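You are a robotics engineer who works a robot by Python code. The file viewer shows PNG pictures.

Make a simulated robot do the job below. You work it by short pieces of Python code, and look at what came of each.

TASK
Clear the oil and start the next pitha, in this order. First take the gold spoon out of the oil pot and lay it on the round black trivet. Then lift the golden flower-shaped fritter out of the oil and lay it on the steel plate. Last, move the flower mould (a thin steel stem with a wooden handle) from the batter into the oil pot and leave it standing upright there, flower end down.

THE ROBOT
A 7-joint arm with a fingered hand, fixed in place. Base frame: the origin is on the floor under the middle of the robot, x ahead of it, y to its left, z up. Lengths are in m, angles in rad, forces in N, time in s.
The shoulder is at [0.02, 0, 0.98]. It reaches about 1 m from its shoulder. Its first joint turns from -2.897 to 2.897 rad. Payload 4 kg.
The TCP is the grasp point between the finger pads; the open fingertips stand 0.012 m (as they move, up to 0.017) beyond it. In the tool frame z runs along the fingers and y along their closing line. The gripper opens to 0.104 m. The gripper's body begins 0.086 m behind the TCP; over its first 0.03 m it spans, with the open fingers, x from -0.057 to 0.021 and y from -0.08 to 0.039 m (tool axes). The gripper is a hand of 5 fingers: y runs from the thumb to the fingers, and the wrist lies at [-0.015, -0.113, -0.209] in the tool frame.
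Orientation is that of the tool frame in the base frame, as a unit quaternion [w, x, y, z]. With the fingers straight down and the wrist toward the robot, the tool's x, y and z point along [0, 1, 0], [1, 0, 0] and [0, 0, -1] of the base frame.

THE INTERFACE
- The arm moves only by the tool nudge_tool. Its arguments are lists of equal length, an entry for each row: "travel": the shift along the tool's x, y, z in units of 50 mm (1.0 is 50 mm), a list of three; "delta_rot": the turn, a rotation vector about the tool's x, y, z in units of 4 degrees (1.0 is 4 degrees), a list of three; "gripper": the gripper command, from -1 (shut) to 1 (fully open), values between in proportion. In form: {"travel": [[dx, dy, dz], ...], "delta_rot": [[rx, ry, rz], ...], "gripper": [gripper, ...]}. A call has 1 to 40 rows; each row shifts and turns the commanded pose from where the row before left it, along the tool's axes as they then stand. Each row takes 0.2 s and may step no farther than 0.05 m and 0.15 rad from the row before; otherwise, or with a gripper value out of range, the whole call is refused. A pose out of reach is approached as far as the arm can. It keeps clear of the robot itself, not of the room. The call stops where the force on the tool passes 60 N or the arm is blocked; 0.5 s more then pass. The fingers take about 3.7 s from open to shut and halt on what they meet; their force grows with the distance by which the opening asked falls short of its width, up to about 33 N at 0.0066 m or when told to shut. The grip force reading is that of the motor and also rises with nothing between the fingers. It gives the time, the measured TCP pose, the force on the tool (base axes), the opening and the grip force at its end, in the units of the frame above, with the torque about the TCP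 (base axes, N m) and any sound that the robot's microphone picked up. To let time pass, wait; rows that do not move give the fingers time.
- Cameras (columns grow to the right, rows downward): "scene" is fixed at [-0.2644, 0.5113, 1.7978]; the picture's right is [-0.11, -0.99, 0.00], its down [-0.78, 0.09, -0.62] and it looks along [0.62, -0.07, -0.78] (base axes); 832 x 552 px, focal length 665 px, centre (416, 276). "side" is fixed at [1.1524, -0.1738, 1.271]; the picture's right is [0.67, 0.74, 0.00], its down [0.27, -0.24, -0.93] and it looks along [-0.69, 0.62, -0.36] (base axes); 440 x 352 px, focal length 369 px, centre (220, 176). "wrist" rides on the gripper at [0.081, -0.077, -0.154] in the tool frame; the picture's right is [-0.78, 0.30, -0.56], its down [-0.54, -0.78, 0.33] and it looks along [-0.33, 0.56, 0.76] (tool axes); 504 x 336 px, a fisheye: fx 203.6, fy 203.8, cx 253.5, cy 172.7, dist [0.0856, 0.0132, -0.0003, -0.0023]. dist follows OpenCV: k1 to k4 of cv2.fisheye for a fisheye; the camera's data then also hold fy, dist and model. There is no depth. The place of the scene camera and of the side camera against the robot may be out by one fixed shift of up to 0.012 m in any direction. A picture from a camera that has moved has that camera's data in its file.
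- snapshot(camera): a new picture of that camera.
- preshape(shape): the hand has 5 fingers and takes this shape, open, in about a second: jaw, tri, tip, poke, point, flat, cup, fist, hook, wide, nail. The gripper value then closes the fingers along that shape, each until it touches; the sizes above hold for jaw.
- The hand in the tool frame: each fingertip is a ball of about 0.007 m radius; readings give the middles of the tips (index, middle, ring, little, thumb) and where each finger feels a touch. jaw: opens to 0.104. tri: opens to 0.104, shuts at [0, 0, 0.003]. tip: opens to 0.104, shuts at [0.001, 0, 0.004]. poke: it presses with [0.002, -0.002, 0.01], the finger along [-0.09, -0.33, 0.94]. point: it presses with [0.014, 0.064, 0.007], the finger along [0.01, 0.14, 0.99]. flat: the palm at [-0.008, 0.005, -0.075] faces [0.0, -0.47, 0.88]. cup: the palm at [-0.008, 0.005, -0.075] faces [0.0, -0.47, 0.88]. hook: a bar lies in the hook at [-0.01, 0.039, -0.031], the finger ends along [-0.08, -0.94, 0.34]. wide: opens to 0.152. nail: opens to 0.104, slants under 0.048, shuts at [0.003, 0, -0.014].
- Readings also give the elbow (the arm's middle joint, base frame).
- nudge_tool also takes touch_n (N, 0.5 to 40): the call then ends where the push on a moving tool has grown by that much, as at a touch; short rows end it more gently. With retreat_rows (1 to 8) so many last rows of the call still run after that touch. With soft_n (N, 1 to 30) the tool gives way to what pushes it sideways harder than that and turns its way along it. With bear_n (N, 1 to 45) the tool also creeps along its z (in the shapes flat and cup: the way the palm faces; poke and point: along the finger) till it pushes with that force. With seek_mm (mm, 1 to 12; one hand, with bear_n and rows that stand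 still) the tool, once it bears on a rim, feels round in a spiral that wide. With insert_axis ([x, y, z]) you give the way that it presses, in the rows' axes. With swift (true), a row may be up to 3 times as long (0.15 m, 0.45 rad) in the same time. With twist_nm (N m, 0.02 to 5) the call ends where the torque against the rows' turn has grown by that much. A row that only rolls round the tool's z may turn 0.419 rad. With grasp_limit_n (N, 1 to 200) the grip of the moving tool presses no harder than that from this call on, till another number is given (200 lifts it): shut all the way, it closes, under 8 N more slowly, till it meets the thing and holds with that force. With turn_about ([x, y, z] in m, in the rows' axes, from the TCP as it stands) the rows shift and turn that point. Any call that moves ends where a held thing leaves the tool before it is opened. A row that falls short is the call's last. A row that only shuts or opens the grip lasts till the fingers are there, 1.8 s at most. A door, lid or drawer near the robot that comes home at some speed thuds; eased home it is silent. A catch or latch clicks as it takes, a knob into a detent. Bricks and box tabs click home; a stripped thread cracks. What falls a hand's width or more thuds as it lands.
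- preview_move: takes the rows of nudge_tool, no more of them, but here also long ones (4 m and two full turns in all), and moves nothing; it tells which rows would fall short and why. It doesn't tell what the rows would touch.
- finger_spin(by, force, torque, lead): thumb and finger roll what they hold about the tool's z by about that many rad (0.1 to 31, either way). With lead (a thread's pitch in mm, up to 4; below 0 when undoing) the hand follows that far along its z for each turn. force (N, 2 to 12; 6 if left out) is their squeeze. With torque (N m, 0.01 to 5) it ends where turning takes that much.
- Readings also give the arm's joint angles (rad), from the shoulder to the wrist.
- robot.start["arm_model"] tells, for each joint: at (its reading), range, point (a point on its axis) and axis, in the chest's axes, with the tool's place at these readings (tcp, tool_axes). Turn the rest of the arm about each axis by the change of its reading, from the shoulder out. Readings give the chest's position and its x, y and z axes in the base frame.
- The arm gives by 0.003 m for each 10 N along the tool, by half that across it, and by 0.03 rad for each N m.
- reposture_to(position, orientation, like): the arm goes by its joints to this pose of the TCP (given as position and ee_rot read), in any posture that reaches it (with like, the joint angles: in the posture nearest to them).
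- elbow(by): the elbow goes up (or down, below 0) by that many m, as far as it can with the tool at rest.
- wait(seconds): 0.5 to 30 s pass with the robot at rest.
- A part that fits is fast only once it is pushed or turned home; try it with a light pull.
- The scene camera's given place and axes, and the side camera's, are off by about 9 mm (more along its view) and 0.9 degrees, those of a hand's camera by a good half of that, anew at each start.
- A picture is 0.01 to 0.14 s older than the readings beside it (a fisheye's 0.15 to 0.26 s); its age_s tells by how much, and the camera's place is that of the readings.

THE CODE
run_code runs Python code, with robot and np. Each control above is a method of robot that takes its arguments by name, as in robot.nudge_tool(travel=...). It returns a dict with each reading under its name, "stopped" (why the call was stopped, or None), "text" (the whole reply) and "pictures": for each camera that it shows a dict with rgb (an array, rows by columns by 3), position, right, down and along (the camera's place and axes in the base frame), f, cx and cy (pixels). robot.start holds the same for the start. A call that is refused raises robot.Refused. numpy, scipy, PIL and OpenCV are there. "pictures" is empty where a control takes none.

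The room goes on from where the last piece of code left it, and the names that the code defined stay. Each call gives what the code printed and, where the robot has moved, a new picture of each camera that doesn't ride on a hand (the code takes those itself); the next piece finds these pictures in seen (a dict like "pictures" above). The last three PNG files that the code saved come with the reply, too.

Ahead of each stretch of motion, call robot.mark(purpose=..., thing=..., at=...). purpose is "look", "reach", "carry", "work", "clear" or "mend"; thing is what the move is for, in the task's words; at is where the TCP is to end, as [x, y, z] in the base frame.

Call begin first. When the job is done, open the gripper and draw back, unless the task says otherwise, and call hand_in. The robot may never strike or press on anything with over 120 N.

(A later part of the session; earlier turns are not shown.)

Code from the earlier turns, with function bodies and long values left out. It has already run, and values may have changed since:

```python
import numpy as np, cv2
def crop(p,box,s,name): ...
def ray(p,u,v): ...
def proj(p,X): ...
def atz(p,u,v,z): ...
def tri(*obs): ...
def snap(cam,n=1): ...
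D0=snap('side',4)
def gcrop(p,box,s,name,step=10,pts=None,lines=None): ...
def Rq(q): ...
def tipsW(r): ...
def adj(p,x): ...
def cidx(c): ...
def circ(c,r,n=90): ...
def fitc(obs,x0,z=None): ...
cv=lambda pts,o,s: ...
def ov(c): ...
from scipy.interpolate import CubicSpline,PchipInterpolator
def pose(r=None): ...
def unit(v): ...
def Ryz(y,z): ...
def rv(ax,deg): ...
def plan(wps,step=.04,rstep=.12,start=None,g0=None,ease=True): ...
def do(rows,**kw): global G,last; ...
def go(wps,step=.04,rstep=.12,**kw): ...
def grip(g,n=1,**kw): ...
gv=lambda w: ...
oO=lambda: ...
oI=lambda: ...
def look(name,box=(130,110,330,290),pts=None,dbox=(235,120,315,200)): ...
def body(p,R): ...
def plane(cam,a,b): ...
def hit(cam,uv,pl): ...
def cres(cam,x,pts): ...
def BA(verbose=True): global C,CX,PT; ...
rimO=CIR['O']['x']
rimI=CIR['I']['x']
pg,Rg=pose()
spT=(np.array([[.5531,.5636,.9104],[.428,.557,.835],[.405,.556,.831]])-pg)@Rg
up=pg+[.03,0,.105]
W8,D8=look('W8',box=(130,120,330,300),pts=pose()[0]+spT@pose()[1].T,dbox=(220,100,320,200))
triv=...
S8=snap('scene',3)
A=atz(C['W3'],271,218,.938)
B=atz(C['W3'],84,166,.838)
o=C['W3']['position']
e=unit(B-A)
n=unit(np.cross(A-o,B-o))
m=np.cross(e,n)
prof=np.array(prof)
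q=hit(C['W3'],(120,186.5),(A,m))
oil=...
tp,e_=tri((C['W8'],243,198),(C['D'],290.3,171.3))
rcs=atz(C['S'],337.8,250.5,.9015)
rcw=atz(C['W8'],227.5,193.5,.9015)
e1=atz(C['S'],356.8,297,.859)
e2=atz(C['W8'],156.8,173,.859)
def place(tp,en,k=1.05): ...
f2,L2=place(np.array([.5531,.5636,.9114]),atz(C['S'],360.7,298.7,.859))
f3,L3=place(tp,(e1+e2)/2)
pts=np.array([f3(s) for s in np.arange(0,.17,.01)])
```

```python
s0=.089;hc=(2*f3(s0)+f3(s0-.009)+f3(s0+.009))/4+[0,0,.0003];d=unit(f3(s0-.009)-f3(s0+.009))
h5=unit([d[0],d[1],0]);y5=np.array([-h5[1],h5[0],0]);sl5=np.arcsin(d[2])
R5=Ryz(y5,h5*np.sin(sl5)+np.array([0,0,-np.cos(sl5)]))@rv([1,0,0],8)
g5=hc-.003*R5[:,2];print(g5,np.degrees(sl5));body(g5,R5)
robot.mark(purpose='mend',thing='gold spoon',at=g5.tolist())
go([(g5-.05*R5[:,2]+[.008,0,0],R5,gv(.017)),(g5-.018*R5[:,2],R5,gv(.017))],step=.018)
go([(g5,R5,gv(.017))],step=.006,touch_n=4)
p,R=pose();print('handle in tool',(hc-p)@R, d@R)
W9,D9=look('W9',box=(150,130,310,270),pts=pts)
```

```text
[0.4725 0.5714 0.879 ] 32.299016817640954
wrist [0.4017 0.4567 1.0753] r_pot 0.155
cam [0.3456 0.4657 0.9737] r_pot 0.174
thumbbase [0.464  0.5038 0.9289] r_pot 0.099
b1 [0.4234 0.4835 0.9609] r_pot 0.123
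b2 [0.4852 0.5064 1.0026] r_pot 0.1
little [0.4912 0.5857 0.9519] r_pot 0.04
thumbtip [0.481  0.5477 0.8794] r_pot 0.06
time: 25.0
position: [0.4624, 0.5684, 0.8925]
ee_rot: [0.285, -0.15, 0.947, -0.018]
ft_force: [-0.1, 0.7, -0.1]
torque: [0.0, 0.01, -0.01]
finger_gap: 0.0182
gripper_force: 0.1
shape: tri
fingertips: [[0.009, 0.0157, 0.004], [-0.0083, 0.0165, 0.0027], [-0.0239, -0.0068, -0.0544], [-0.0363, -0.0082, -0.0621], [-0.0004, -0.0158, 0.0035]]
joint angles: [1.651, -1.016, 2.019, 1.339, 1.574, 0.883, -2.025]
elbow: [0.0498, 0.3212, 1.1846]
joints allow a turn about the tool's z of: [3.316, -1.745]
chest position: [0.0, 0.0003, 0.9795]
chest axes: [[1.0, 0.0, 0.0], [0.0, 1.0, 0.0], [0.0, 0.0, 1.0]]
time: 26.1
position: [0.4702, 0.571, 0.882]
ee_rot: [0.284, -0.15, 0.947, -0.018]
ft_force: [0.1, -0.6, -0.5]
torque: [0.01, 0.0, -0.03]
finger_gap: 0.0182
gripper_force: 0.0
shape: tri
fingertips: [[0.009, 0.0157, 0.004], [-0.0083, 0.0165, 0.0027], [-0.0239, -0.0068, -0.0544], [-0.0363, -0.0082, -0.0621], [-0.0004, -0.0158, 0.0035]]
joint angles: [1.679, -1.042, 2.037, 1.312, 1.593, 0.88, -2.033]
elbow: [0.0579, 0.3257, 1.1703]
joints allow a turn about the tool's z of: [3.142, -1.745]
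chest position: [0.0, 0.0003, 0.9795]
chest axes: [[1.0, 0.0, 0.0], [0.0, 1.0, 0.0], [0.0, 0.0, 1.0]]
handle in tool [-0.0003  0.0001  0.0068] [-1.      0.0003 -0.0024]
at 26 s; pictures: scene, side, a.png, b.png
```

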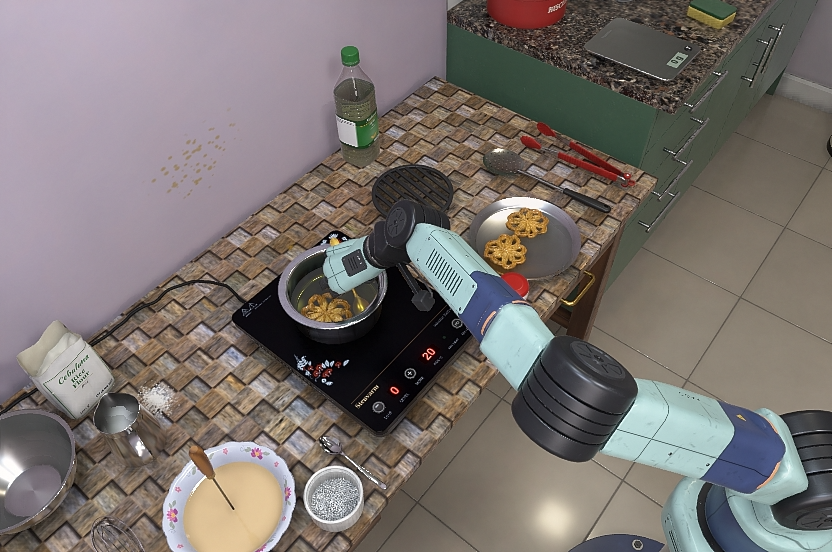

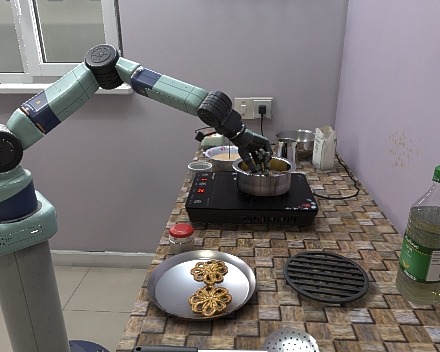

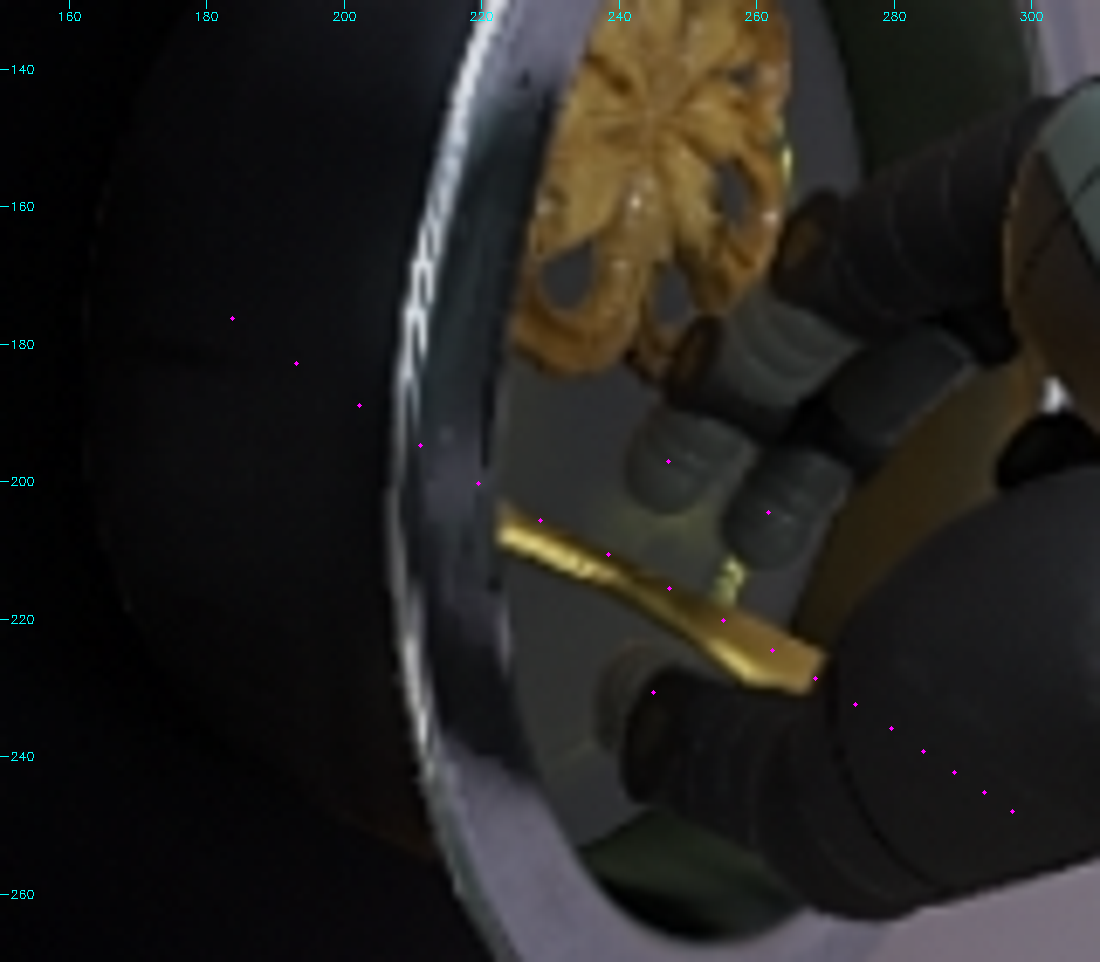

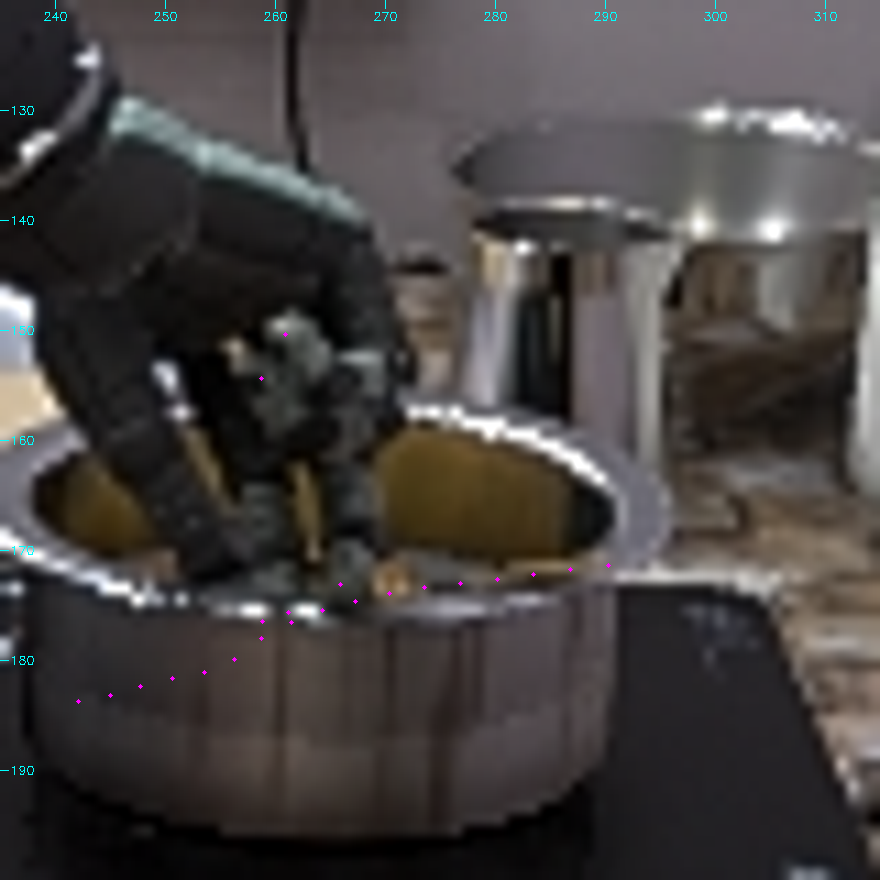

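```python
rows=dict(travel=[[0,-.0005/.05,.0042/.05],[0,0,0],[0,0,0],[0,0,0],[0,0,0]],delta_rot=[[0,0,0]]*5,gripper=[gv(.017),gv(.017),gv(.013),-1,-1])
do(rows,grasp_limit_n=12)
p,R=pose();print('handle in tool',(hc-p)@R)
W10,D10=look('W10',box=(150,130,310,270),pts=pts)
```

```text
time: 28.7
position: [0.4738, 0.5727, 0.8778]
ee_rot: [0.284, -0.15, 0.947, -0.018]
ft_force: [-1.3, 0.7, 1.4]
mean force: [-0.48, -0.04, 0.73]
torque: [-0.01, 0.01, 0.03]
finger_gap: 0.008
gripper_force: 5.5
shape: tri
fingertips: [[0.0084, 0.0095, 0.0039], [-0.0089, 0.0105, 0.0027], [-0.025, -0.006, -0.064], [-0.0358, -0.007, -0.0697], [-0.0001, -0.0067, 0.0025]]
touch: [[0.0075, 0.0054, 0.0047], [-0.0089, 0.0043, 0.0052], -, -, [-0.0001, -0.0012, 0.0035]]
joint angles: [1.689, -1.051, 2.042, 1.304, 1.6, 0.878, -2.039]
elbow: [0.059, 0.3268, 1.1695]
joints allow a turn about the tool's z of: [3.142, -1.571]
chest position: [-0.0001, 0.0003, 0.9795]
chest axes: [[1.0, 0.0, 0.0001], [0.0, 1.0, 0.0], [-0.0001, 0.0, 1.0]]
handle in tool [ 0.0008 -0.0011  0.0012]
at 29 s; pictures: scene, side, a.png, b.png
```

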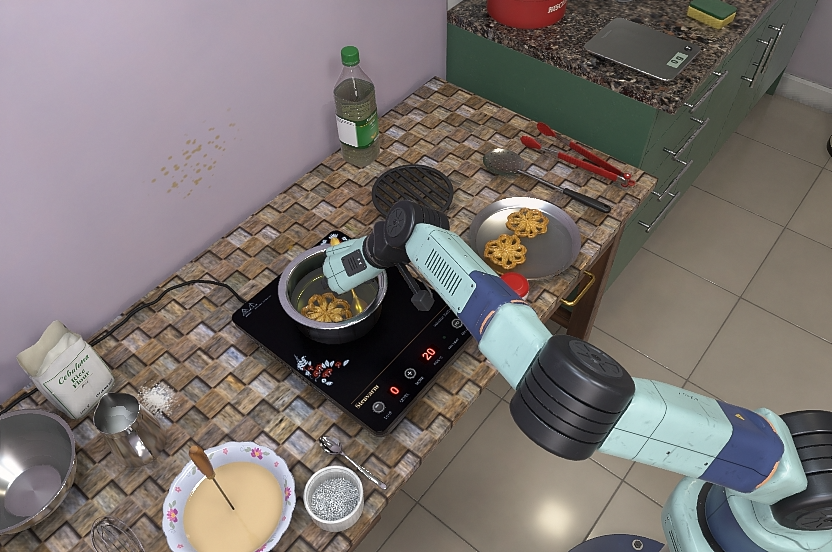

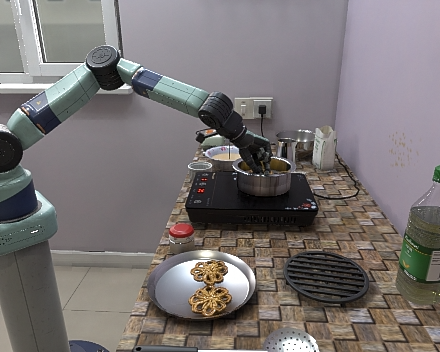

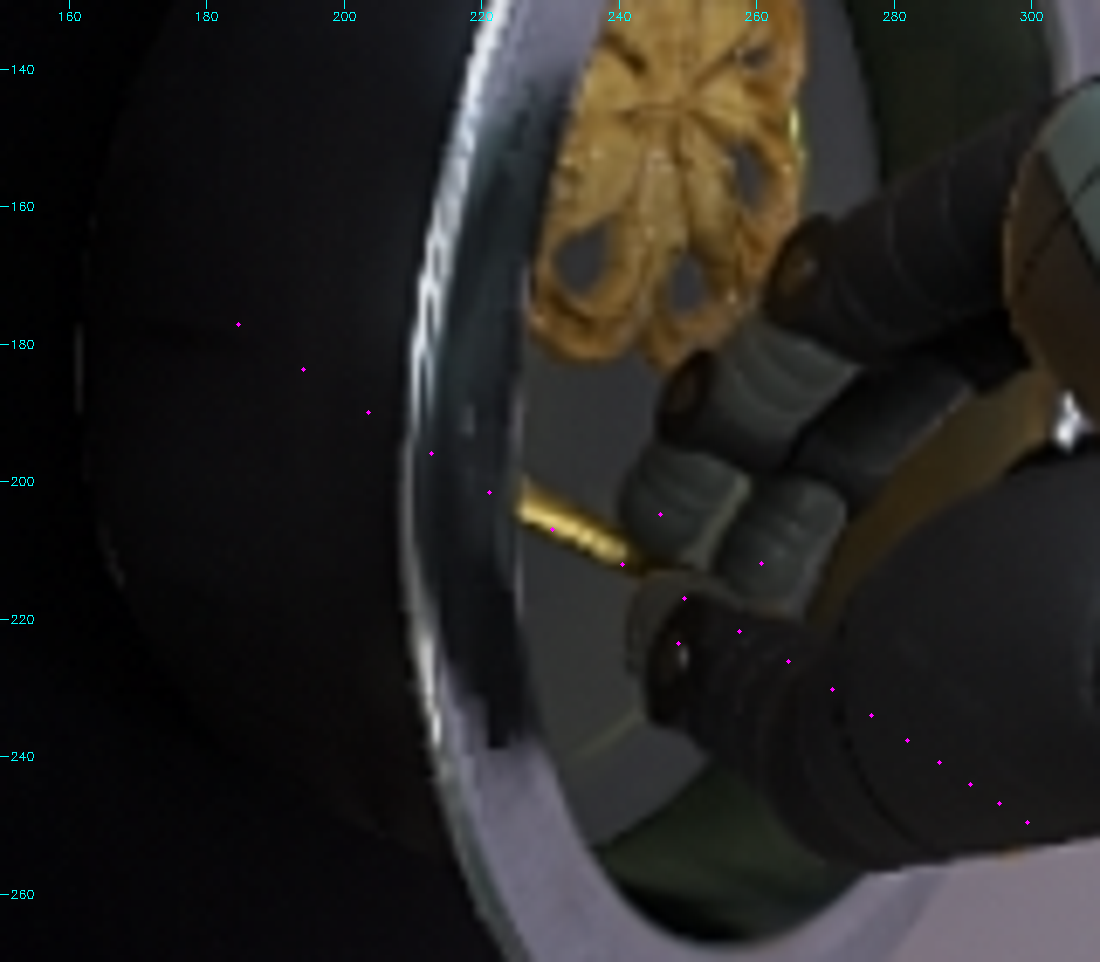

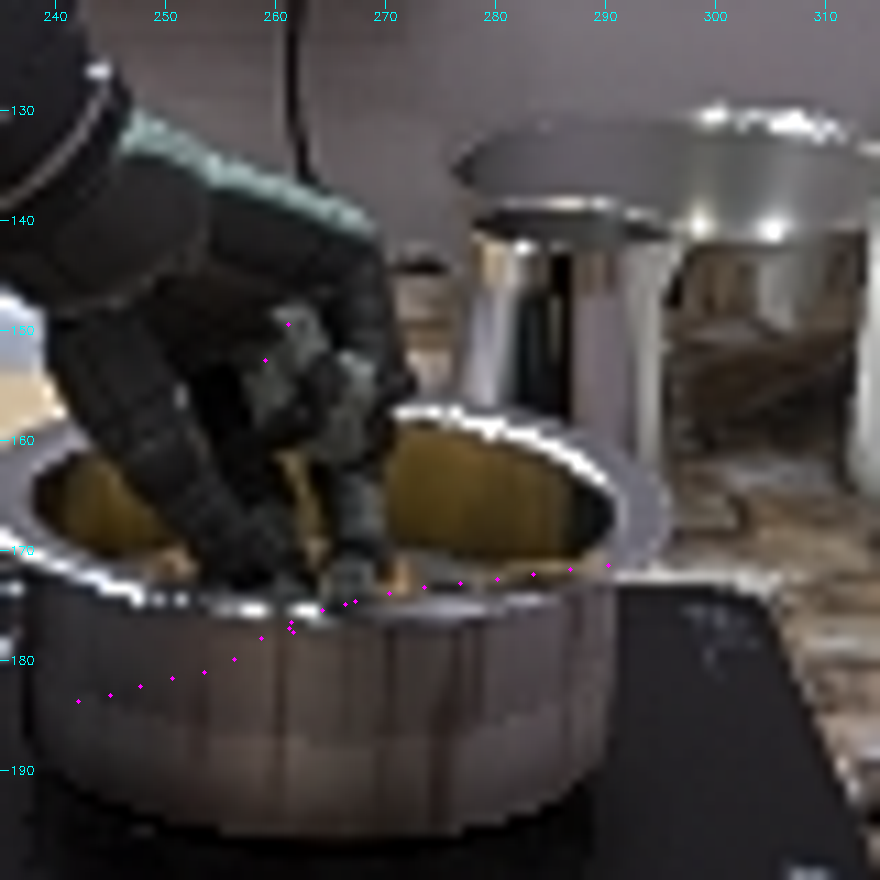

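```python
rows=dict(travel=[[0,0,0],[0,0,0],[0,0,.0013/.05],[0,0,.0012/.05],[0,0,0],[0,0,0],[0,0,0]],delta_rot=[[0,0,0]]*7,gripper=[-1]*7)
do(rows,grasp_limit_n=2)
p,R=pose();print('handle in tool',(hc-p)@R)
W10,D10=look('W10',box=(150,130,310,270),pts=pts)
```

```text
time: 30.5
position: [0.4738, 0.5724, 0.8767]
ee_rot: [0.284, -0.15, 0.947, -0.018]
ft_force: [-0.9, 0.1, 1.1]
mean force: [-0.74, 0.38, 0.77]
torque: [0.0, -0.01, -0.01]
finger_gap: 0.0049
gripper_force: 1.9
shape: tri
fingertips: [[0.0084, 0.0095, 0.0039], [-0.0091, 0.0102, 0.0039], [-0.0251, -0.0054, -0.059], [-0.0358, -0.0065, -0.065], [-0.0003, -0.0092, 0.0035]]
touch: [[0.0076, 0.0036, 0.0036], [-0.0088, 0.0041, 0.004], -, -, [0.0003, -0.0017, 0.0026]]
joint angles: [1.691, -1.052, 2.044, 1.304, 1.602, 0.876, -2.04]
elbow: [0.0591, 0.3277, 1.1693]
joints allow a turn about the tool's z of: [3.142, -1.571]
chest position: [0.0, 0.0003, 0.9795]
chest axes: [[1.0, 0.0, 0.0], [0.0, 1.0, 0.0], [0.0, 0.0, 1.0]]
handle in tool [ 0.0001 -0.0009  0.0003]
at 31 s; pictures: scene, side, a.png, b.png
```

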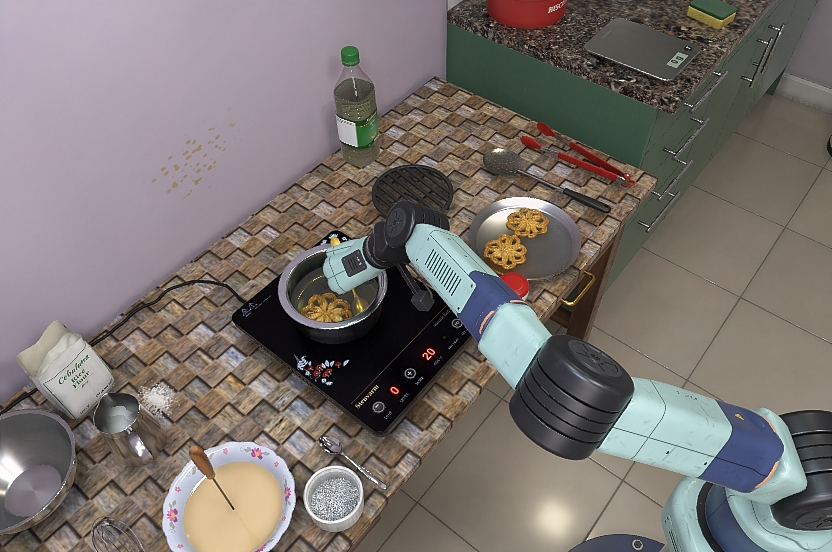

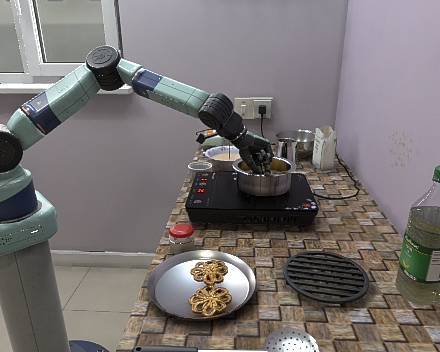

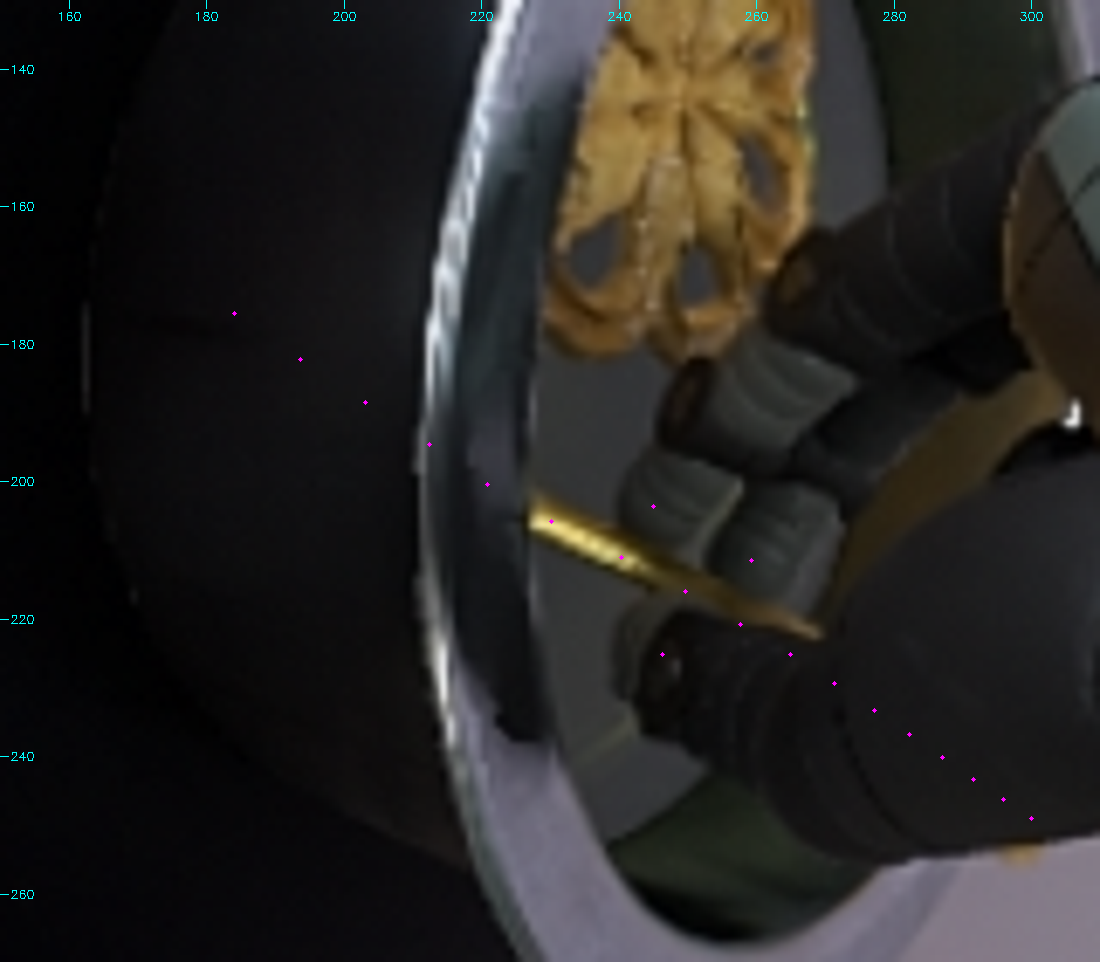

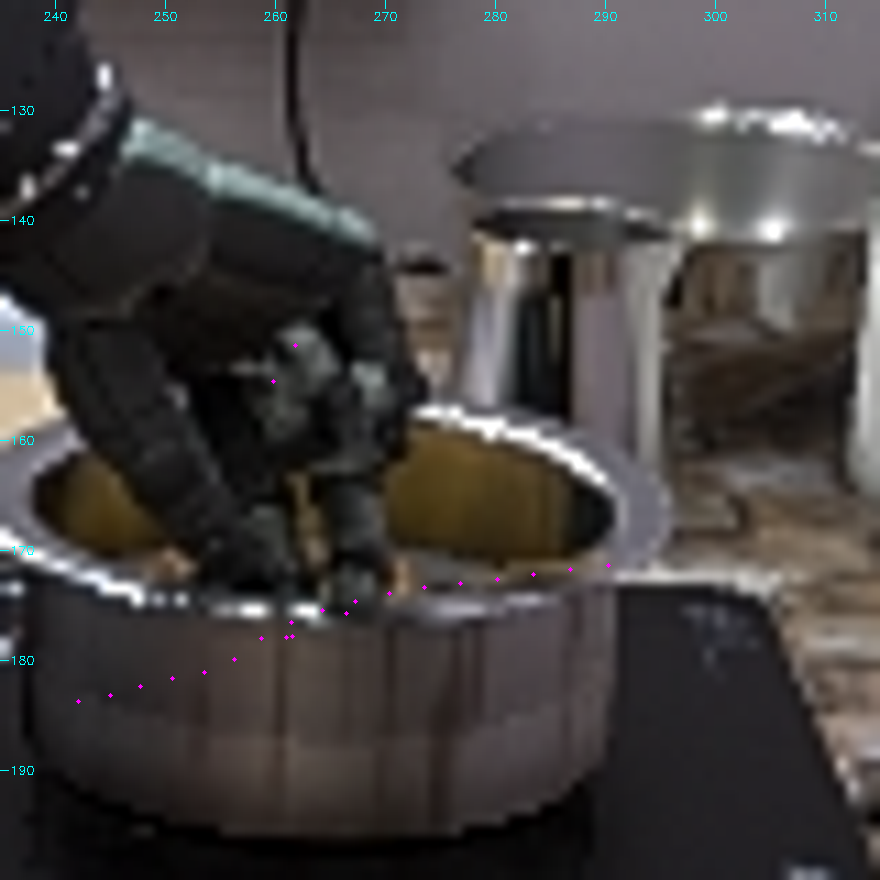

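```python
grip(-1,3,grasp_limit_n=10)
W11,D11=look('W11',box=(150,130,310,270),pts=pts)
```

```text
time: 31.4
position: [0.474, 0.5723, 0.8766]
ee_rot: [0.284, -0.15, 0.947, -0.018]
ft_force: [0.3, -0.2, 1.1]
mean force: [0.04, -0.06, 0.29]
torque: [0.01, -0.01, 0.0]
finger_gap: 0.0057
gripper_force: 10.1
shape: tri
fingertips: [[0.0086, 0.0085, 0.0031], [-0.0072, 0.0095, 0.0032], [-0.0253, -0.0058, -0.0637], [-0.0364, -0.0062, -0.069], [0.0012, -0.007, 0.0017]]
touch: [[0.0079, 0.0042, 0.0043], [-0.0093, 0.005, 0.0026], -, -, [0.0003, -0.0016, 0.0028]]
joint angles: [1.691, -1.052, 2.044, 1.304, 1.602, 0.876, -2.04]
elbow: [0.0591, 0.3277, 1.1693]
joints allow a turn about the tool's z of: [3.142, -1.571]
chest position: [0.0, 0.0003, 0.9795]
chest axes: [[1.0, 0.0, 0.0], [0.0, 1.0, 0.0], [0.0, 0.0, 1.0]]
at 31 s; pictures: scene, side, a.png, b.png
```

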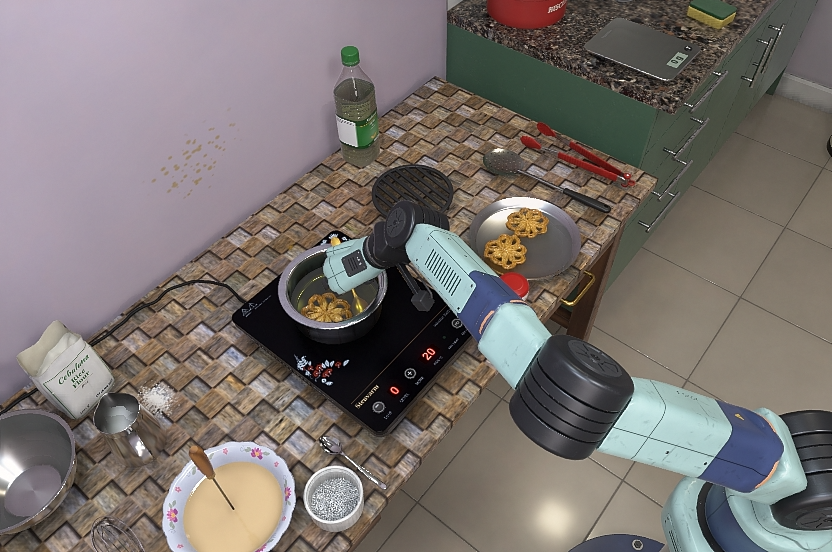

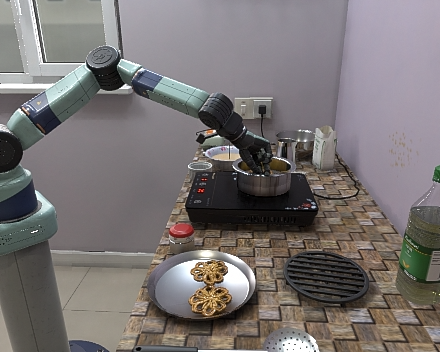

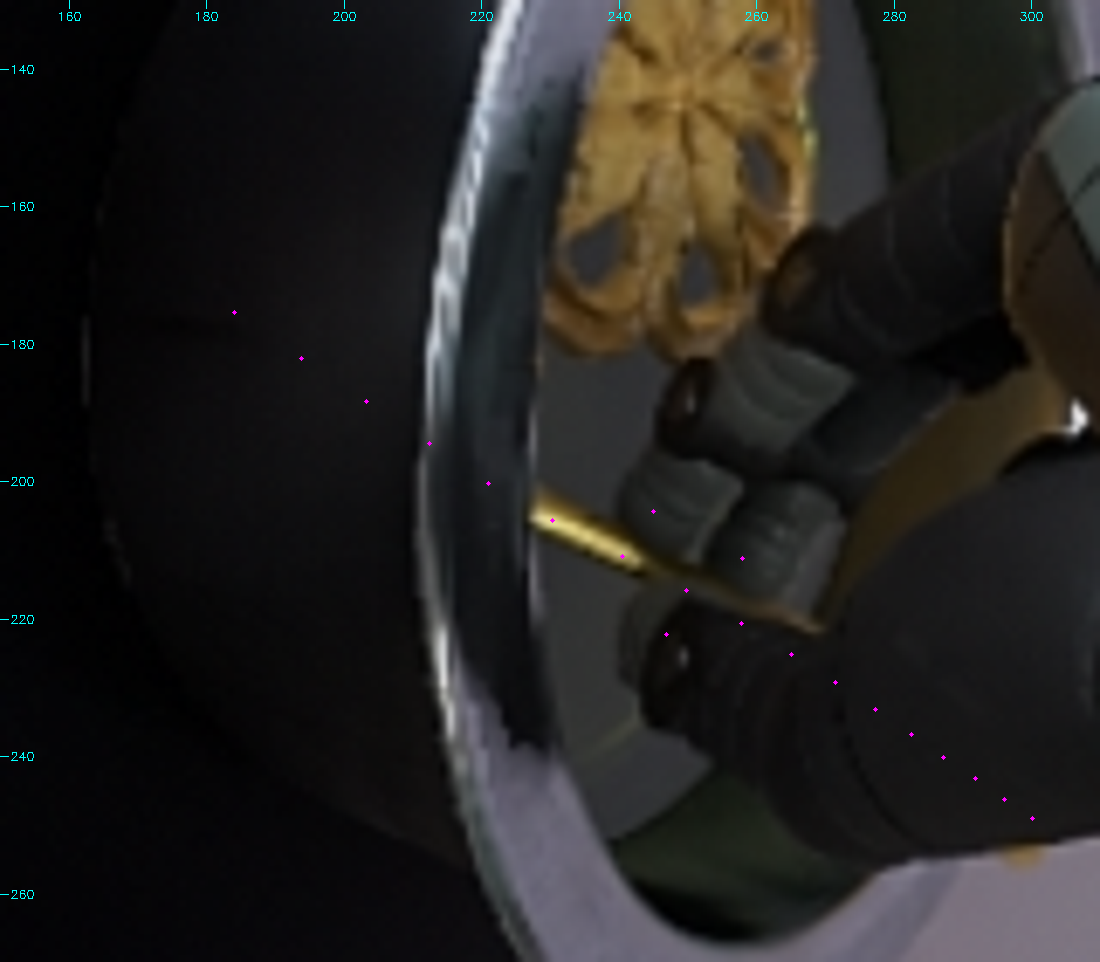

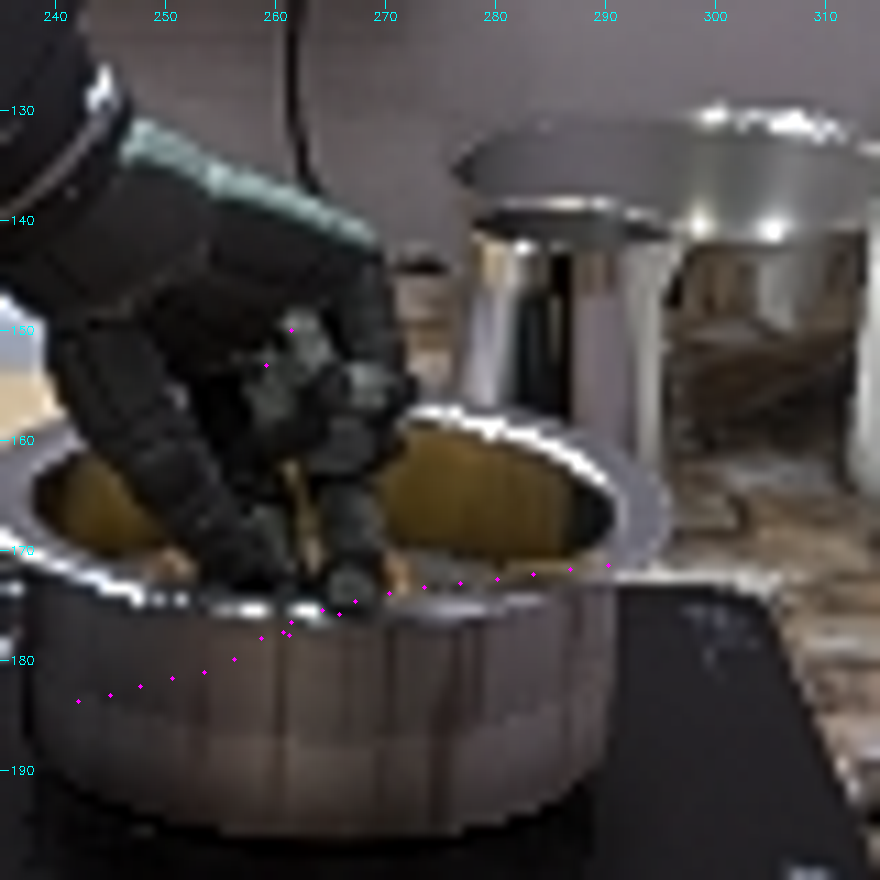

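```python
pg,Rg=pose()
spT=(np.array([f3(0),f3(.134)+[.003,.001,-.006],f3(.168)])+.002*Rg[:,1]-pg)@Rg;print(spT)
robot.mark(purpose='carry',thing='gold spoon',at=[.791,.436,.795])
go([(pg+[.008,.005,.025],None)],step=.004)
W12,D12=look('W12',box=(150,130,310,270),pts=pose()[0]+spT@pose()[1].T)
```

```text
[[-0.087   0.0039  0.0187]
 [ 0.0463  0.0021  0.0074]
 [ 0.0794  0.0005 -0.0048]]
time: 33.5
position: [0.4852, 0.5785, 0.9]
ee_rot: [0.284, -0.15, 0.947, -0.018]
ft_force: [0.6, 0.6, 0.7]
torque: [-0.03, -0.03, -0.03]
finger_gap: 0.0059
gripper_force: 10.1
shape: tri
fingertips: [[0.0094, 0.0099, 0.0042], [-0.0086, 0.0101, 0.0038], [-0.0259, -0.0039, -0.0642], [-0.0368, -0.0054, -0.0701], [0.0008, -0.0059, 0.0015]]
touch: [[0.0088, 0.005, 0.0038], [-0.0086, 0.005, 0.003], -, -, [0.0, -0.0014, 0.0032]]
joint angles: [1.716, -1.049, 2.021, 1.236, 1.56, 0.915, -1.976]
elbow: [0.0661, 0.3237, 1.1694]
joints allow a turn about the tool's z of: [3.142, -1.396]
chest position: [0.0, 0.0003, 0.9795]
chest axes: [[1.0, 0.0, 0.0], [0.0, 1.0, 0.0], [0.0, 0.0, 1.0]]
at 33 s; pictures: scene, side, a.png, b.png
```

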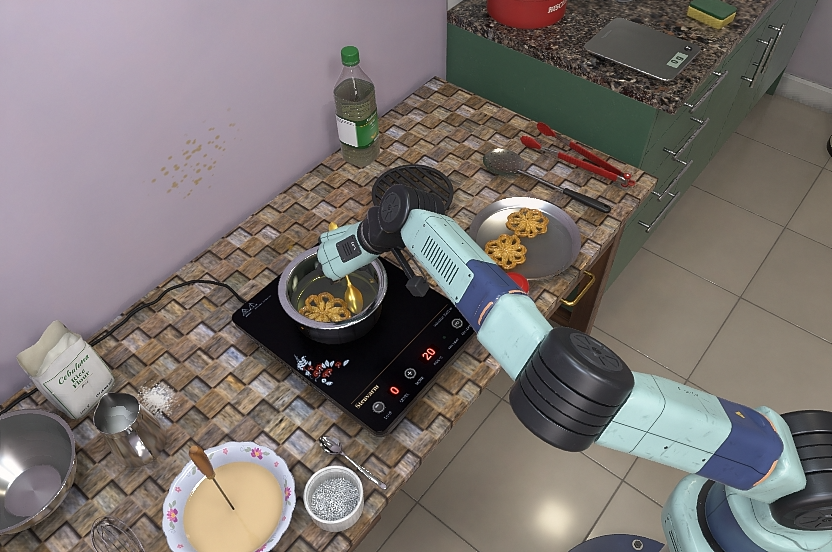

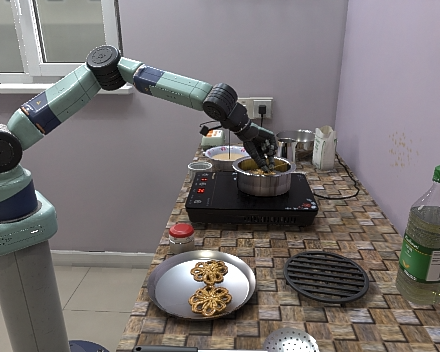

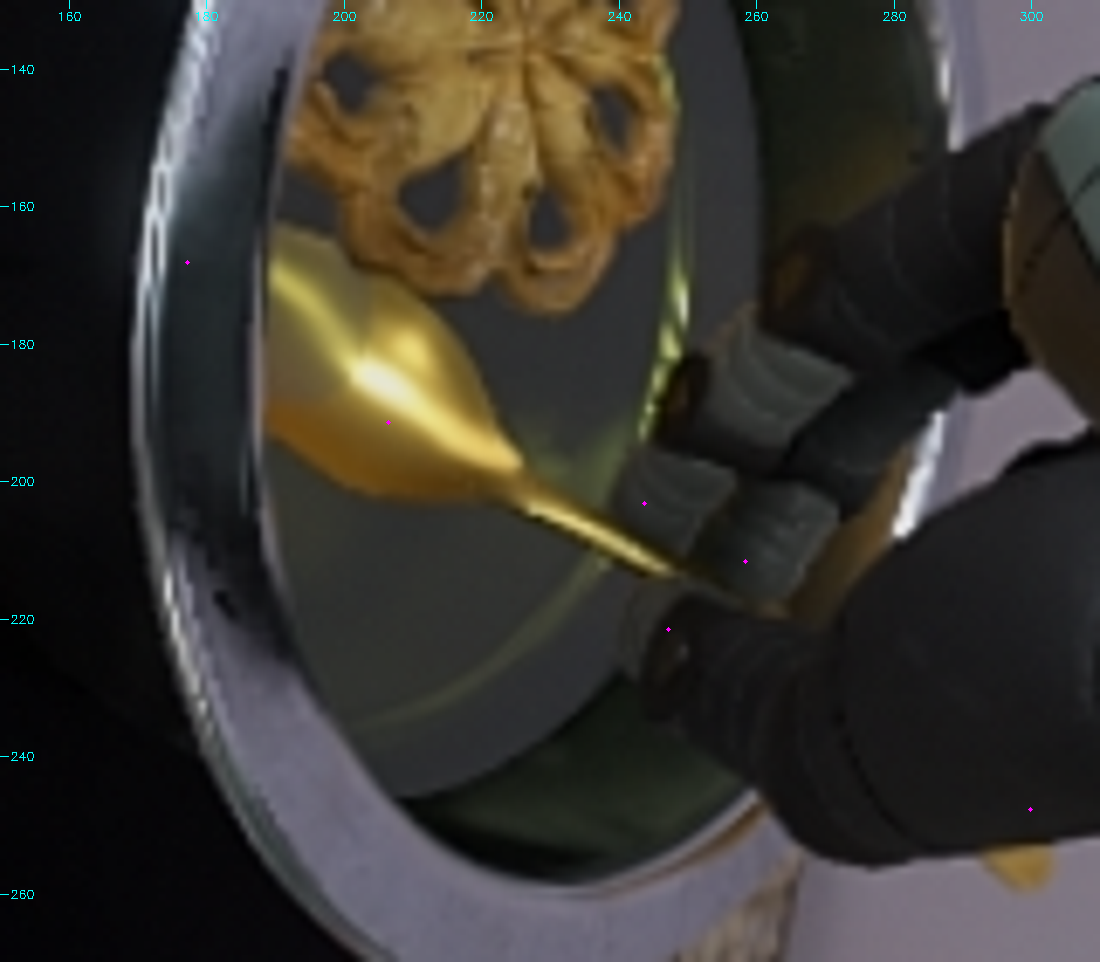

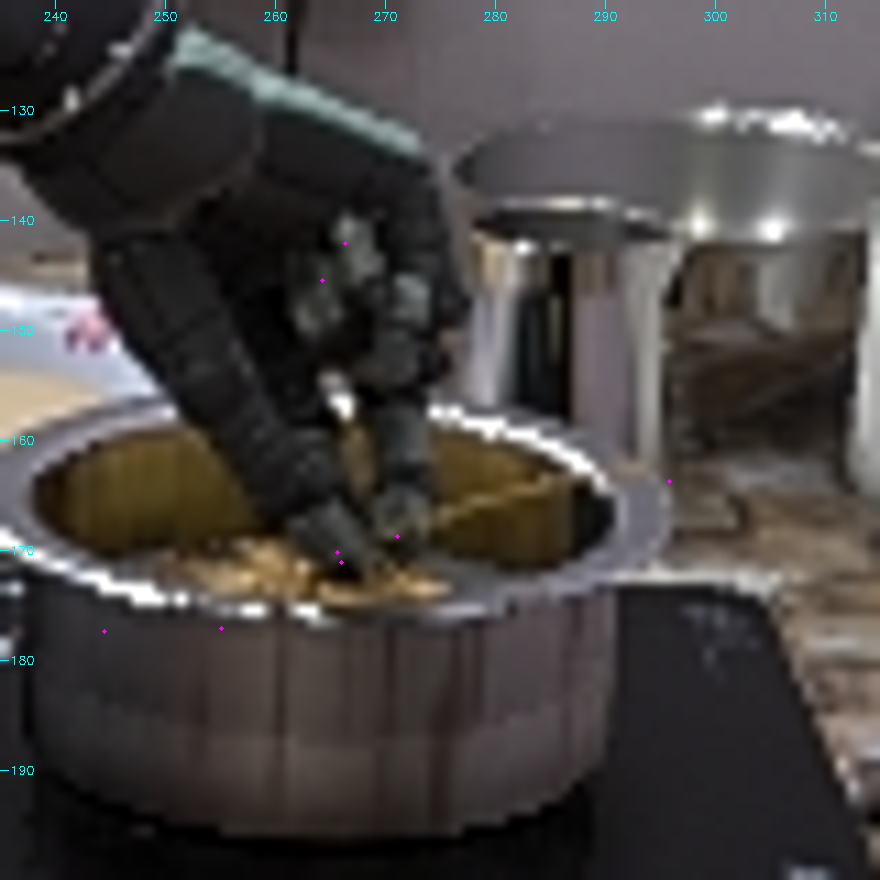

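```python
def Rsp(hdeg,pitch,roll):
    hh=np.array([np.cos(np.radians(hdeg)),np.sin(np.radians(hdeg)),0]);yy=np.array([-hh[1],hh[0],0]);s=np.radians(pitch)
    return Ryz(yy,hh*np.sin(s)+np.array([0,0,-np.cos(s)]))@rv([1,0,0],roll)
p,R=pose()
for hd,ro in[(-55,0),(-55,-6),(-55,-10),(-45,-10),(-55,-14)]:
    Rt=Rsp(hd,4,ro);tg=np.array([.787,.436,.793])
    w=tg+Rt@[-.015,-.113,-.209];
    rows=plan([(p+[.012,0,.065],None),(p+[.09,-.02,.09],Rsp(5,26,4)),(tg+[-.02,.01,.09],Rt),(tg,Rt)],step=[.012,.025,.03,.02],rstep=.1)
    print(hd,ro,np.linalg.norm(w-[.02,0,.98]).round(3),len(rows['travel']),robot.preview_move(**rows)['text'][:300])
```

```text
-55 0 0.77 26 would fall short: row 21, 23, 24 (row 21: joint 4 at its end (1 is at the shoulder); short by 0.008 m and 0.035 rad; no clear posture reaches the last pose from here; it does with the tool turned by [0.297, -0.419, 0.035] rad about the base axes)
fingertips at the last pose, as now bent (base frame)
-55 -6 0.749 26 every row is in reach
fingertips at the last pose, as now bent (base frame): [[0.79, 0.45, 0.789], [0.8, 0.435, 0.79], [0.79, 0.412, 0.858], [0.795, 0.403, 0.864], [0.781, 0.434, 0.79]]
-55 -10 0.736 26 every row is in reach
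fingertips at the last pose, as now bent (base frame): [[0.789, 0.45, 0.789], [0.8, 0.435, 0.791], [0.786, 0.41, 0.857], [0.79, 0.4, 0.863], [0.781, 0.434, 0.789]]
-45 -10 0.742 24 every row is in reach
fingertips at the last pose, as now bent (base frame): [[0.787, 0.45, 0.79], [0.8, 0.437, 0.791], [0.79, 0.41, 0.857], [0.797, 0.401, 0.863], [0.781, 0.433, 0.789]]
-55 -14 0.723 26 every row is in reach
fingertips at the last pose, as now bent (base frame): [[0.79, 0.45, 0.79], [0.8, 0.435, 0.792], [0.782, 0.407, 0.856], [0.787, 0.397, 0.861], [0.781, 0.434, 0.789]]
at 33 s; pictures: scene, side
```

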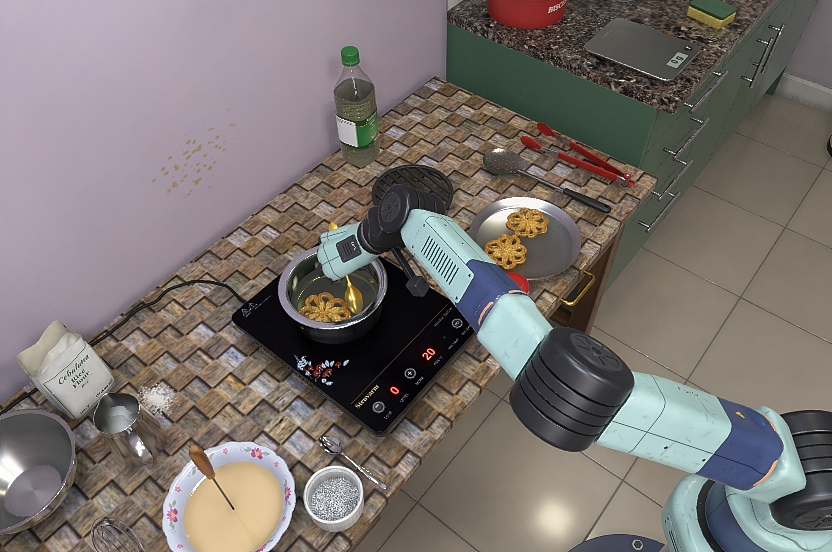

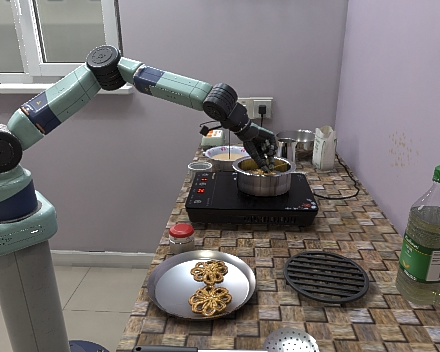

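```python
Rt=Rsp(-52,4,-9);tg=np.array([.787,.436,.793])
robot.mark(purpose='carry',thing='gold spoon',at=tg.tolist())
go([(p+[.012,0,.065],None),(p+[.09,-.02,.09],Rsp(5,26,4)),(tg+[-.025,.012,.095],Rt),(tg+[0,0,.025],Rt)],step=[.010,.022,.028,.018],rstep=.09)
p,R=pose()
W13,D13=look('W13',box=(130,110,350,310),pts=p+spT@R.T,dbox=(270,210,380,315))
print(p+spT@R.T)
gcrop(W13,(100,80,380,336),4,'c.png',20,lines=[proj(C['W13'],circ(triv[:3],triv[3]))])
```

```text
time: 39.5
position: [0.7864, 0.4374, 0.8168]
ee_rot: [0.066, 0.432, 0.897, 0.059]
ft_force: [-0.2, 0.2, 0.1]
torque: [0.02, 0.02, 0.02]
finger_gap: 0.0038
gripper_force: 9.8
shape: tri
fingertips: [[0.0093, 0.0098, 0.0054], [-0.0084, 0.0094, 0.003], [-0.0259, -0.0039, -0.0642], [-0.0368, -0.0054, -0.0701], [0.0008, -0.0069, 0.0024]]
touch: [[0.0087, 0.0047, 0.0047], [-0.0075, 0.0041, 0.0027], -, -, [-0.0002, -0.0017, 0.0033]]
joint angles: [2.435, -1.449, 1.941, 0.475, 1.539, 0.764, -0.59]
elbow: [0.3064, 0.2438, 1.024]
joints allow a turn about the tool's z of: [0.698, -0.175]
chest position: [0.0, 0.0003, 0.9795]
chest axes: [[1.0, 0.0, 0.0], [0.0, 1.0, 0.0], [0.0, 0.0, 1.0]]
[[0.8463 0.3726 0.8049]
 [0.7607 0.4754 0.8068]
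 [0.7369 0.4996 0.8163]]
at 40 s; pictures: scene, side, a.png, b.png, c.png
```

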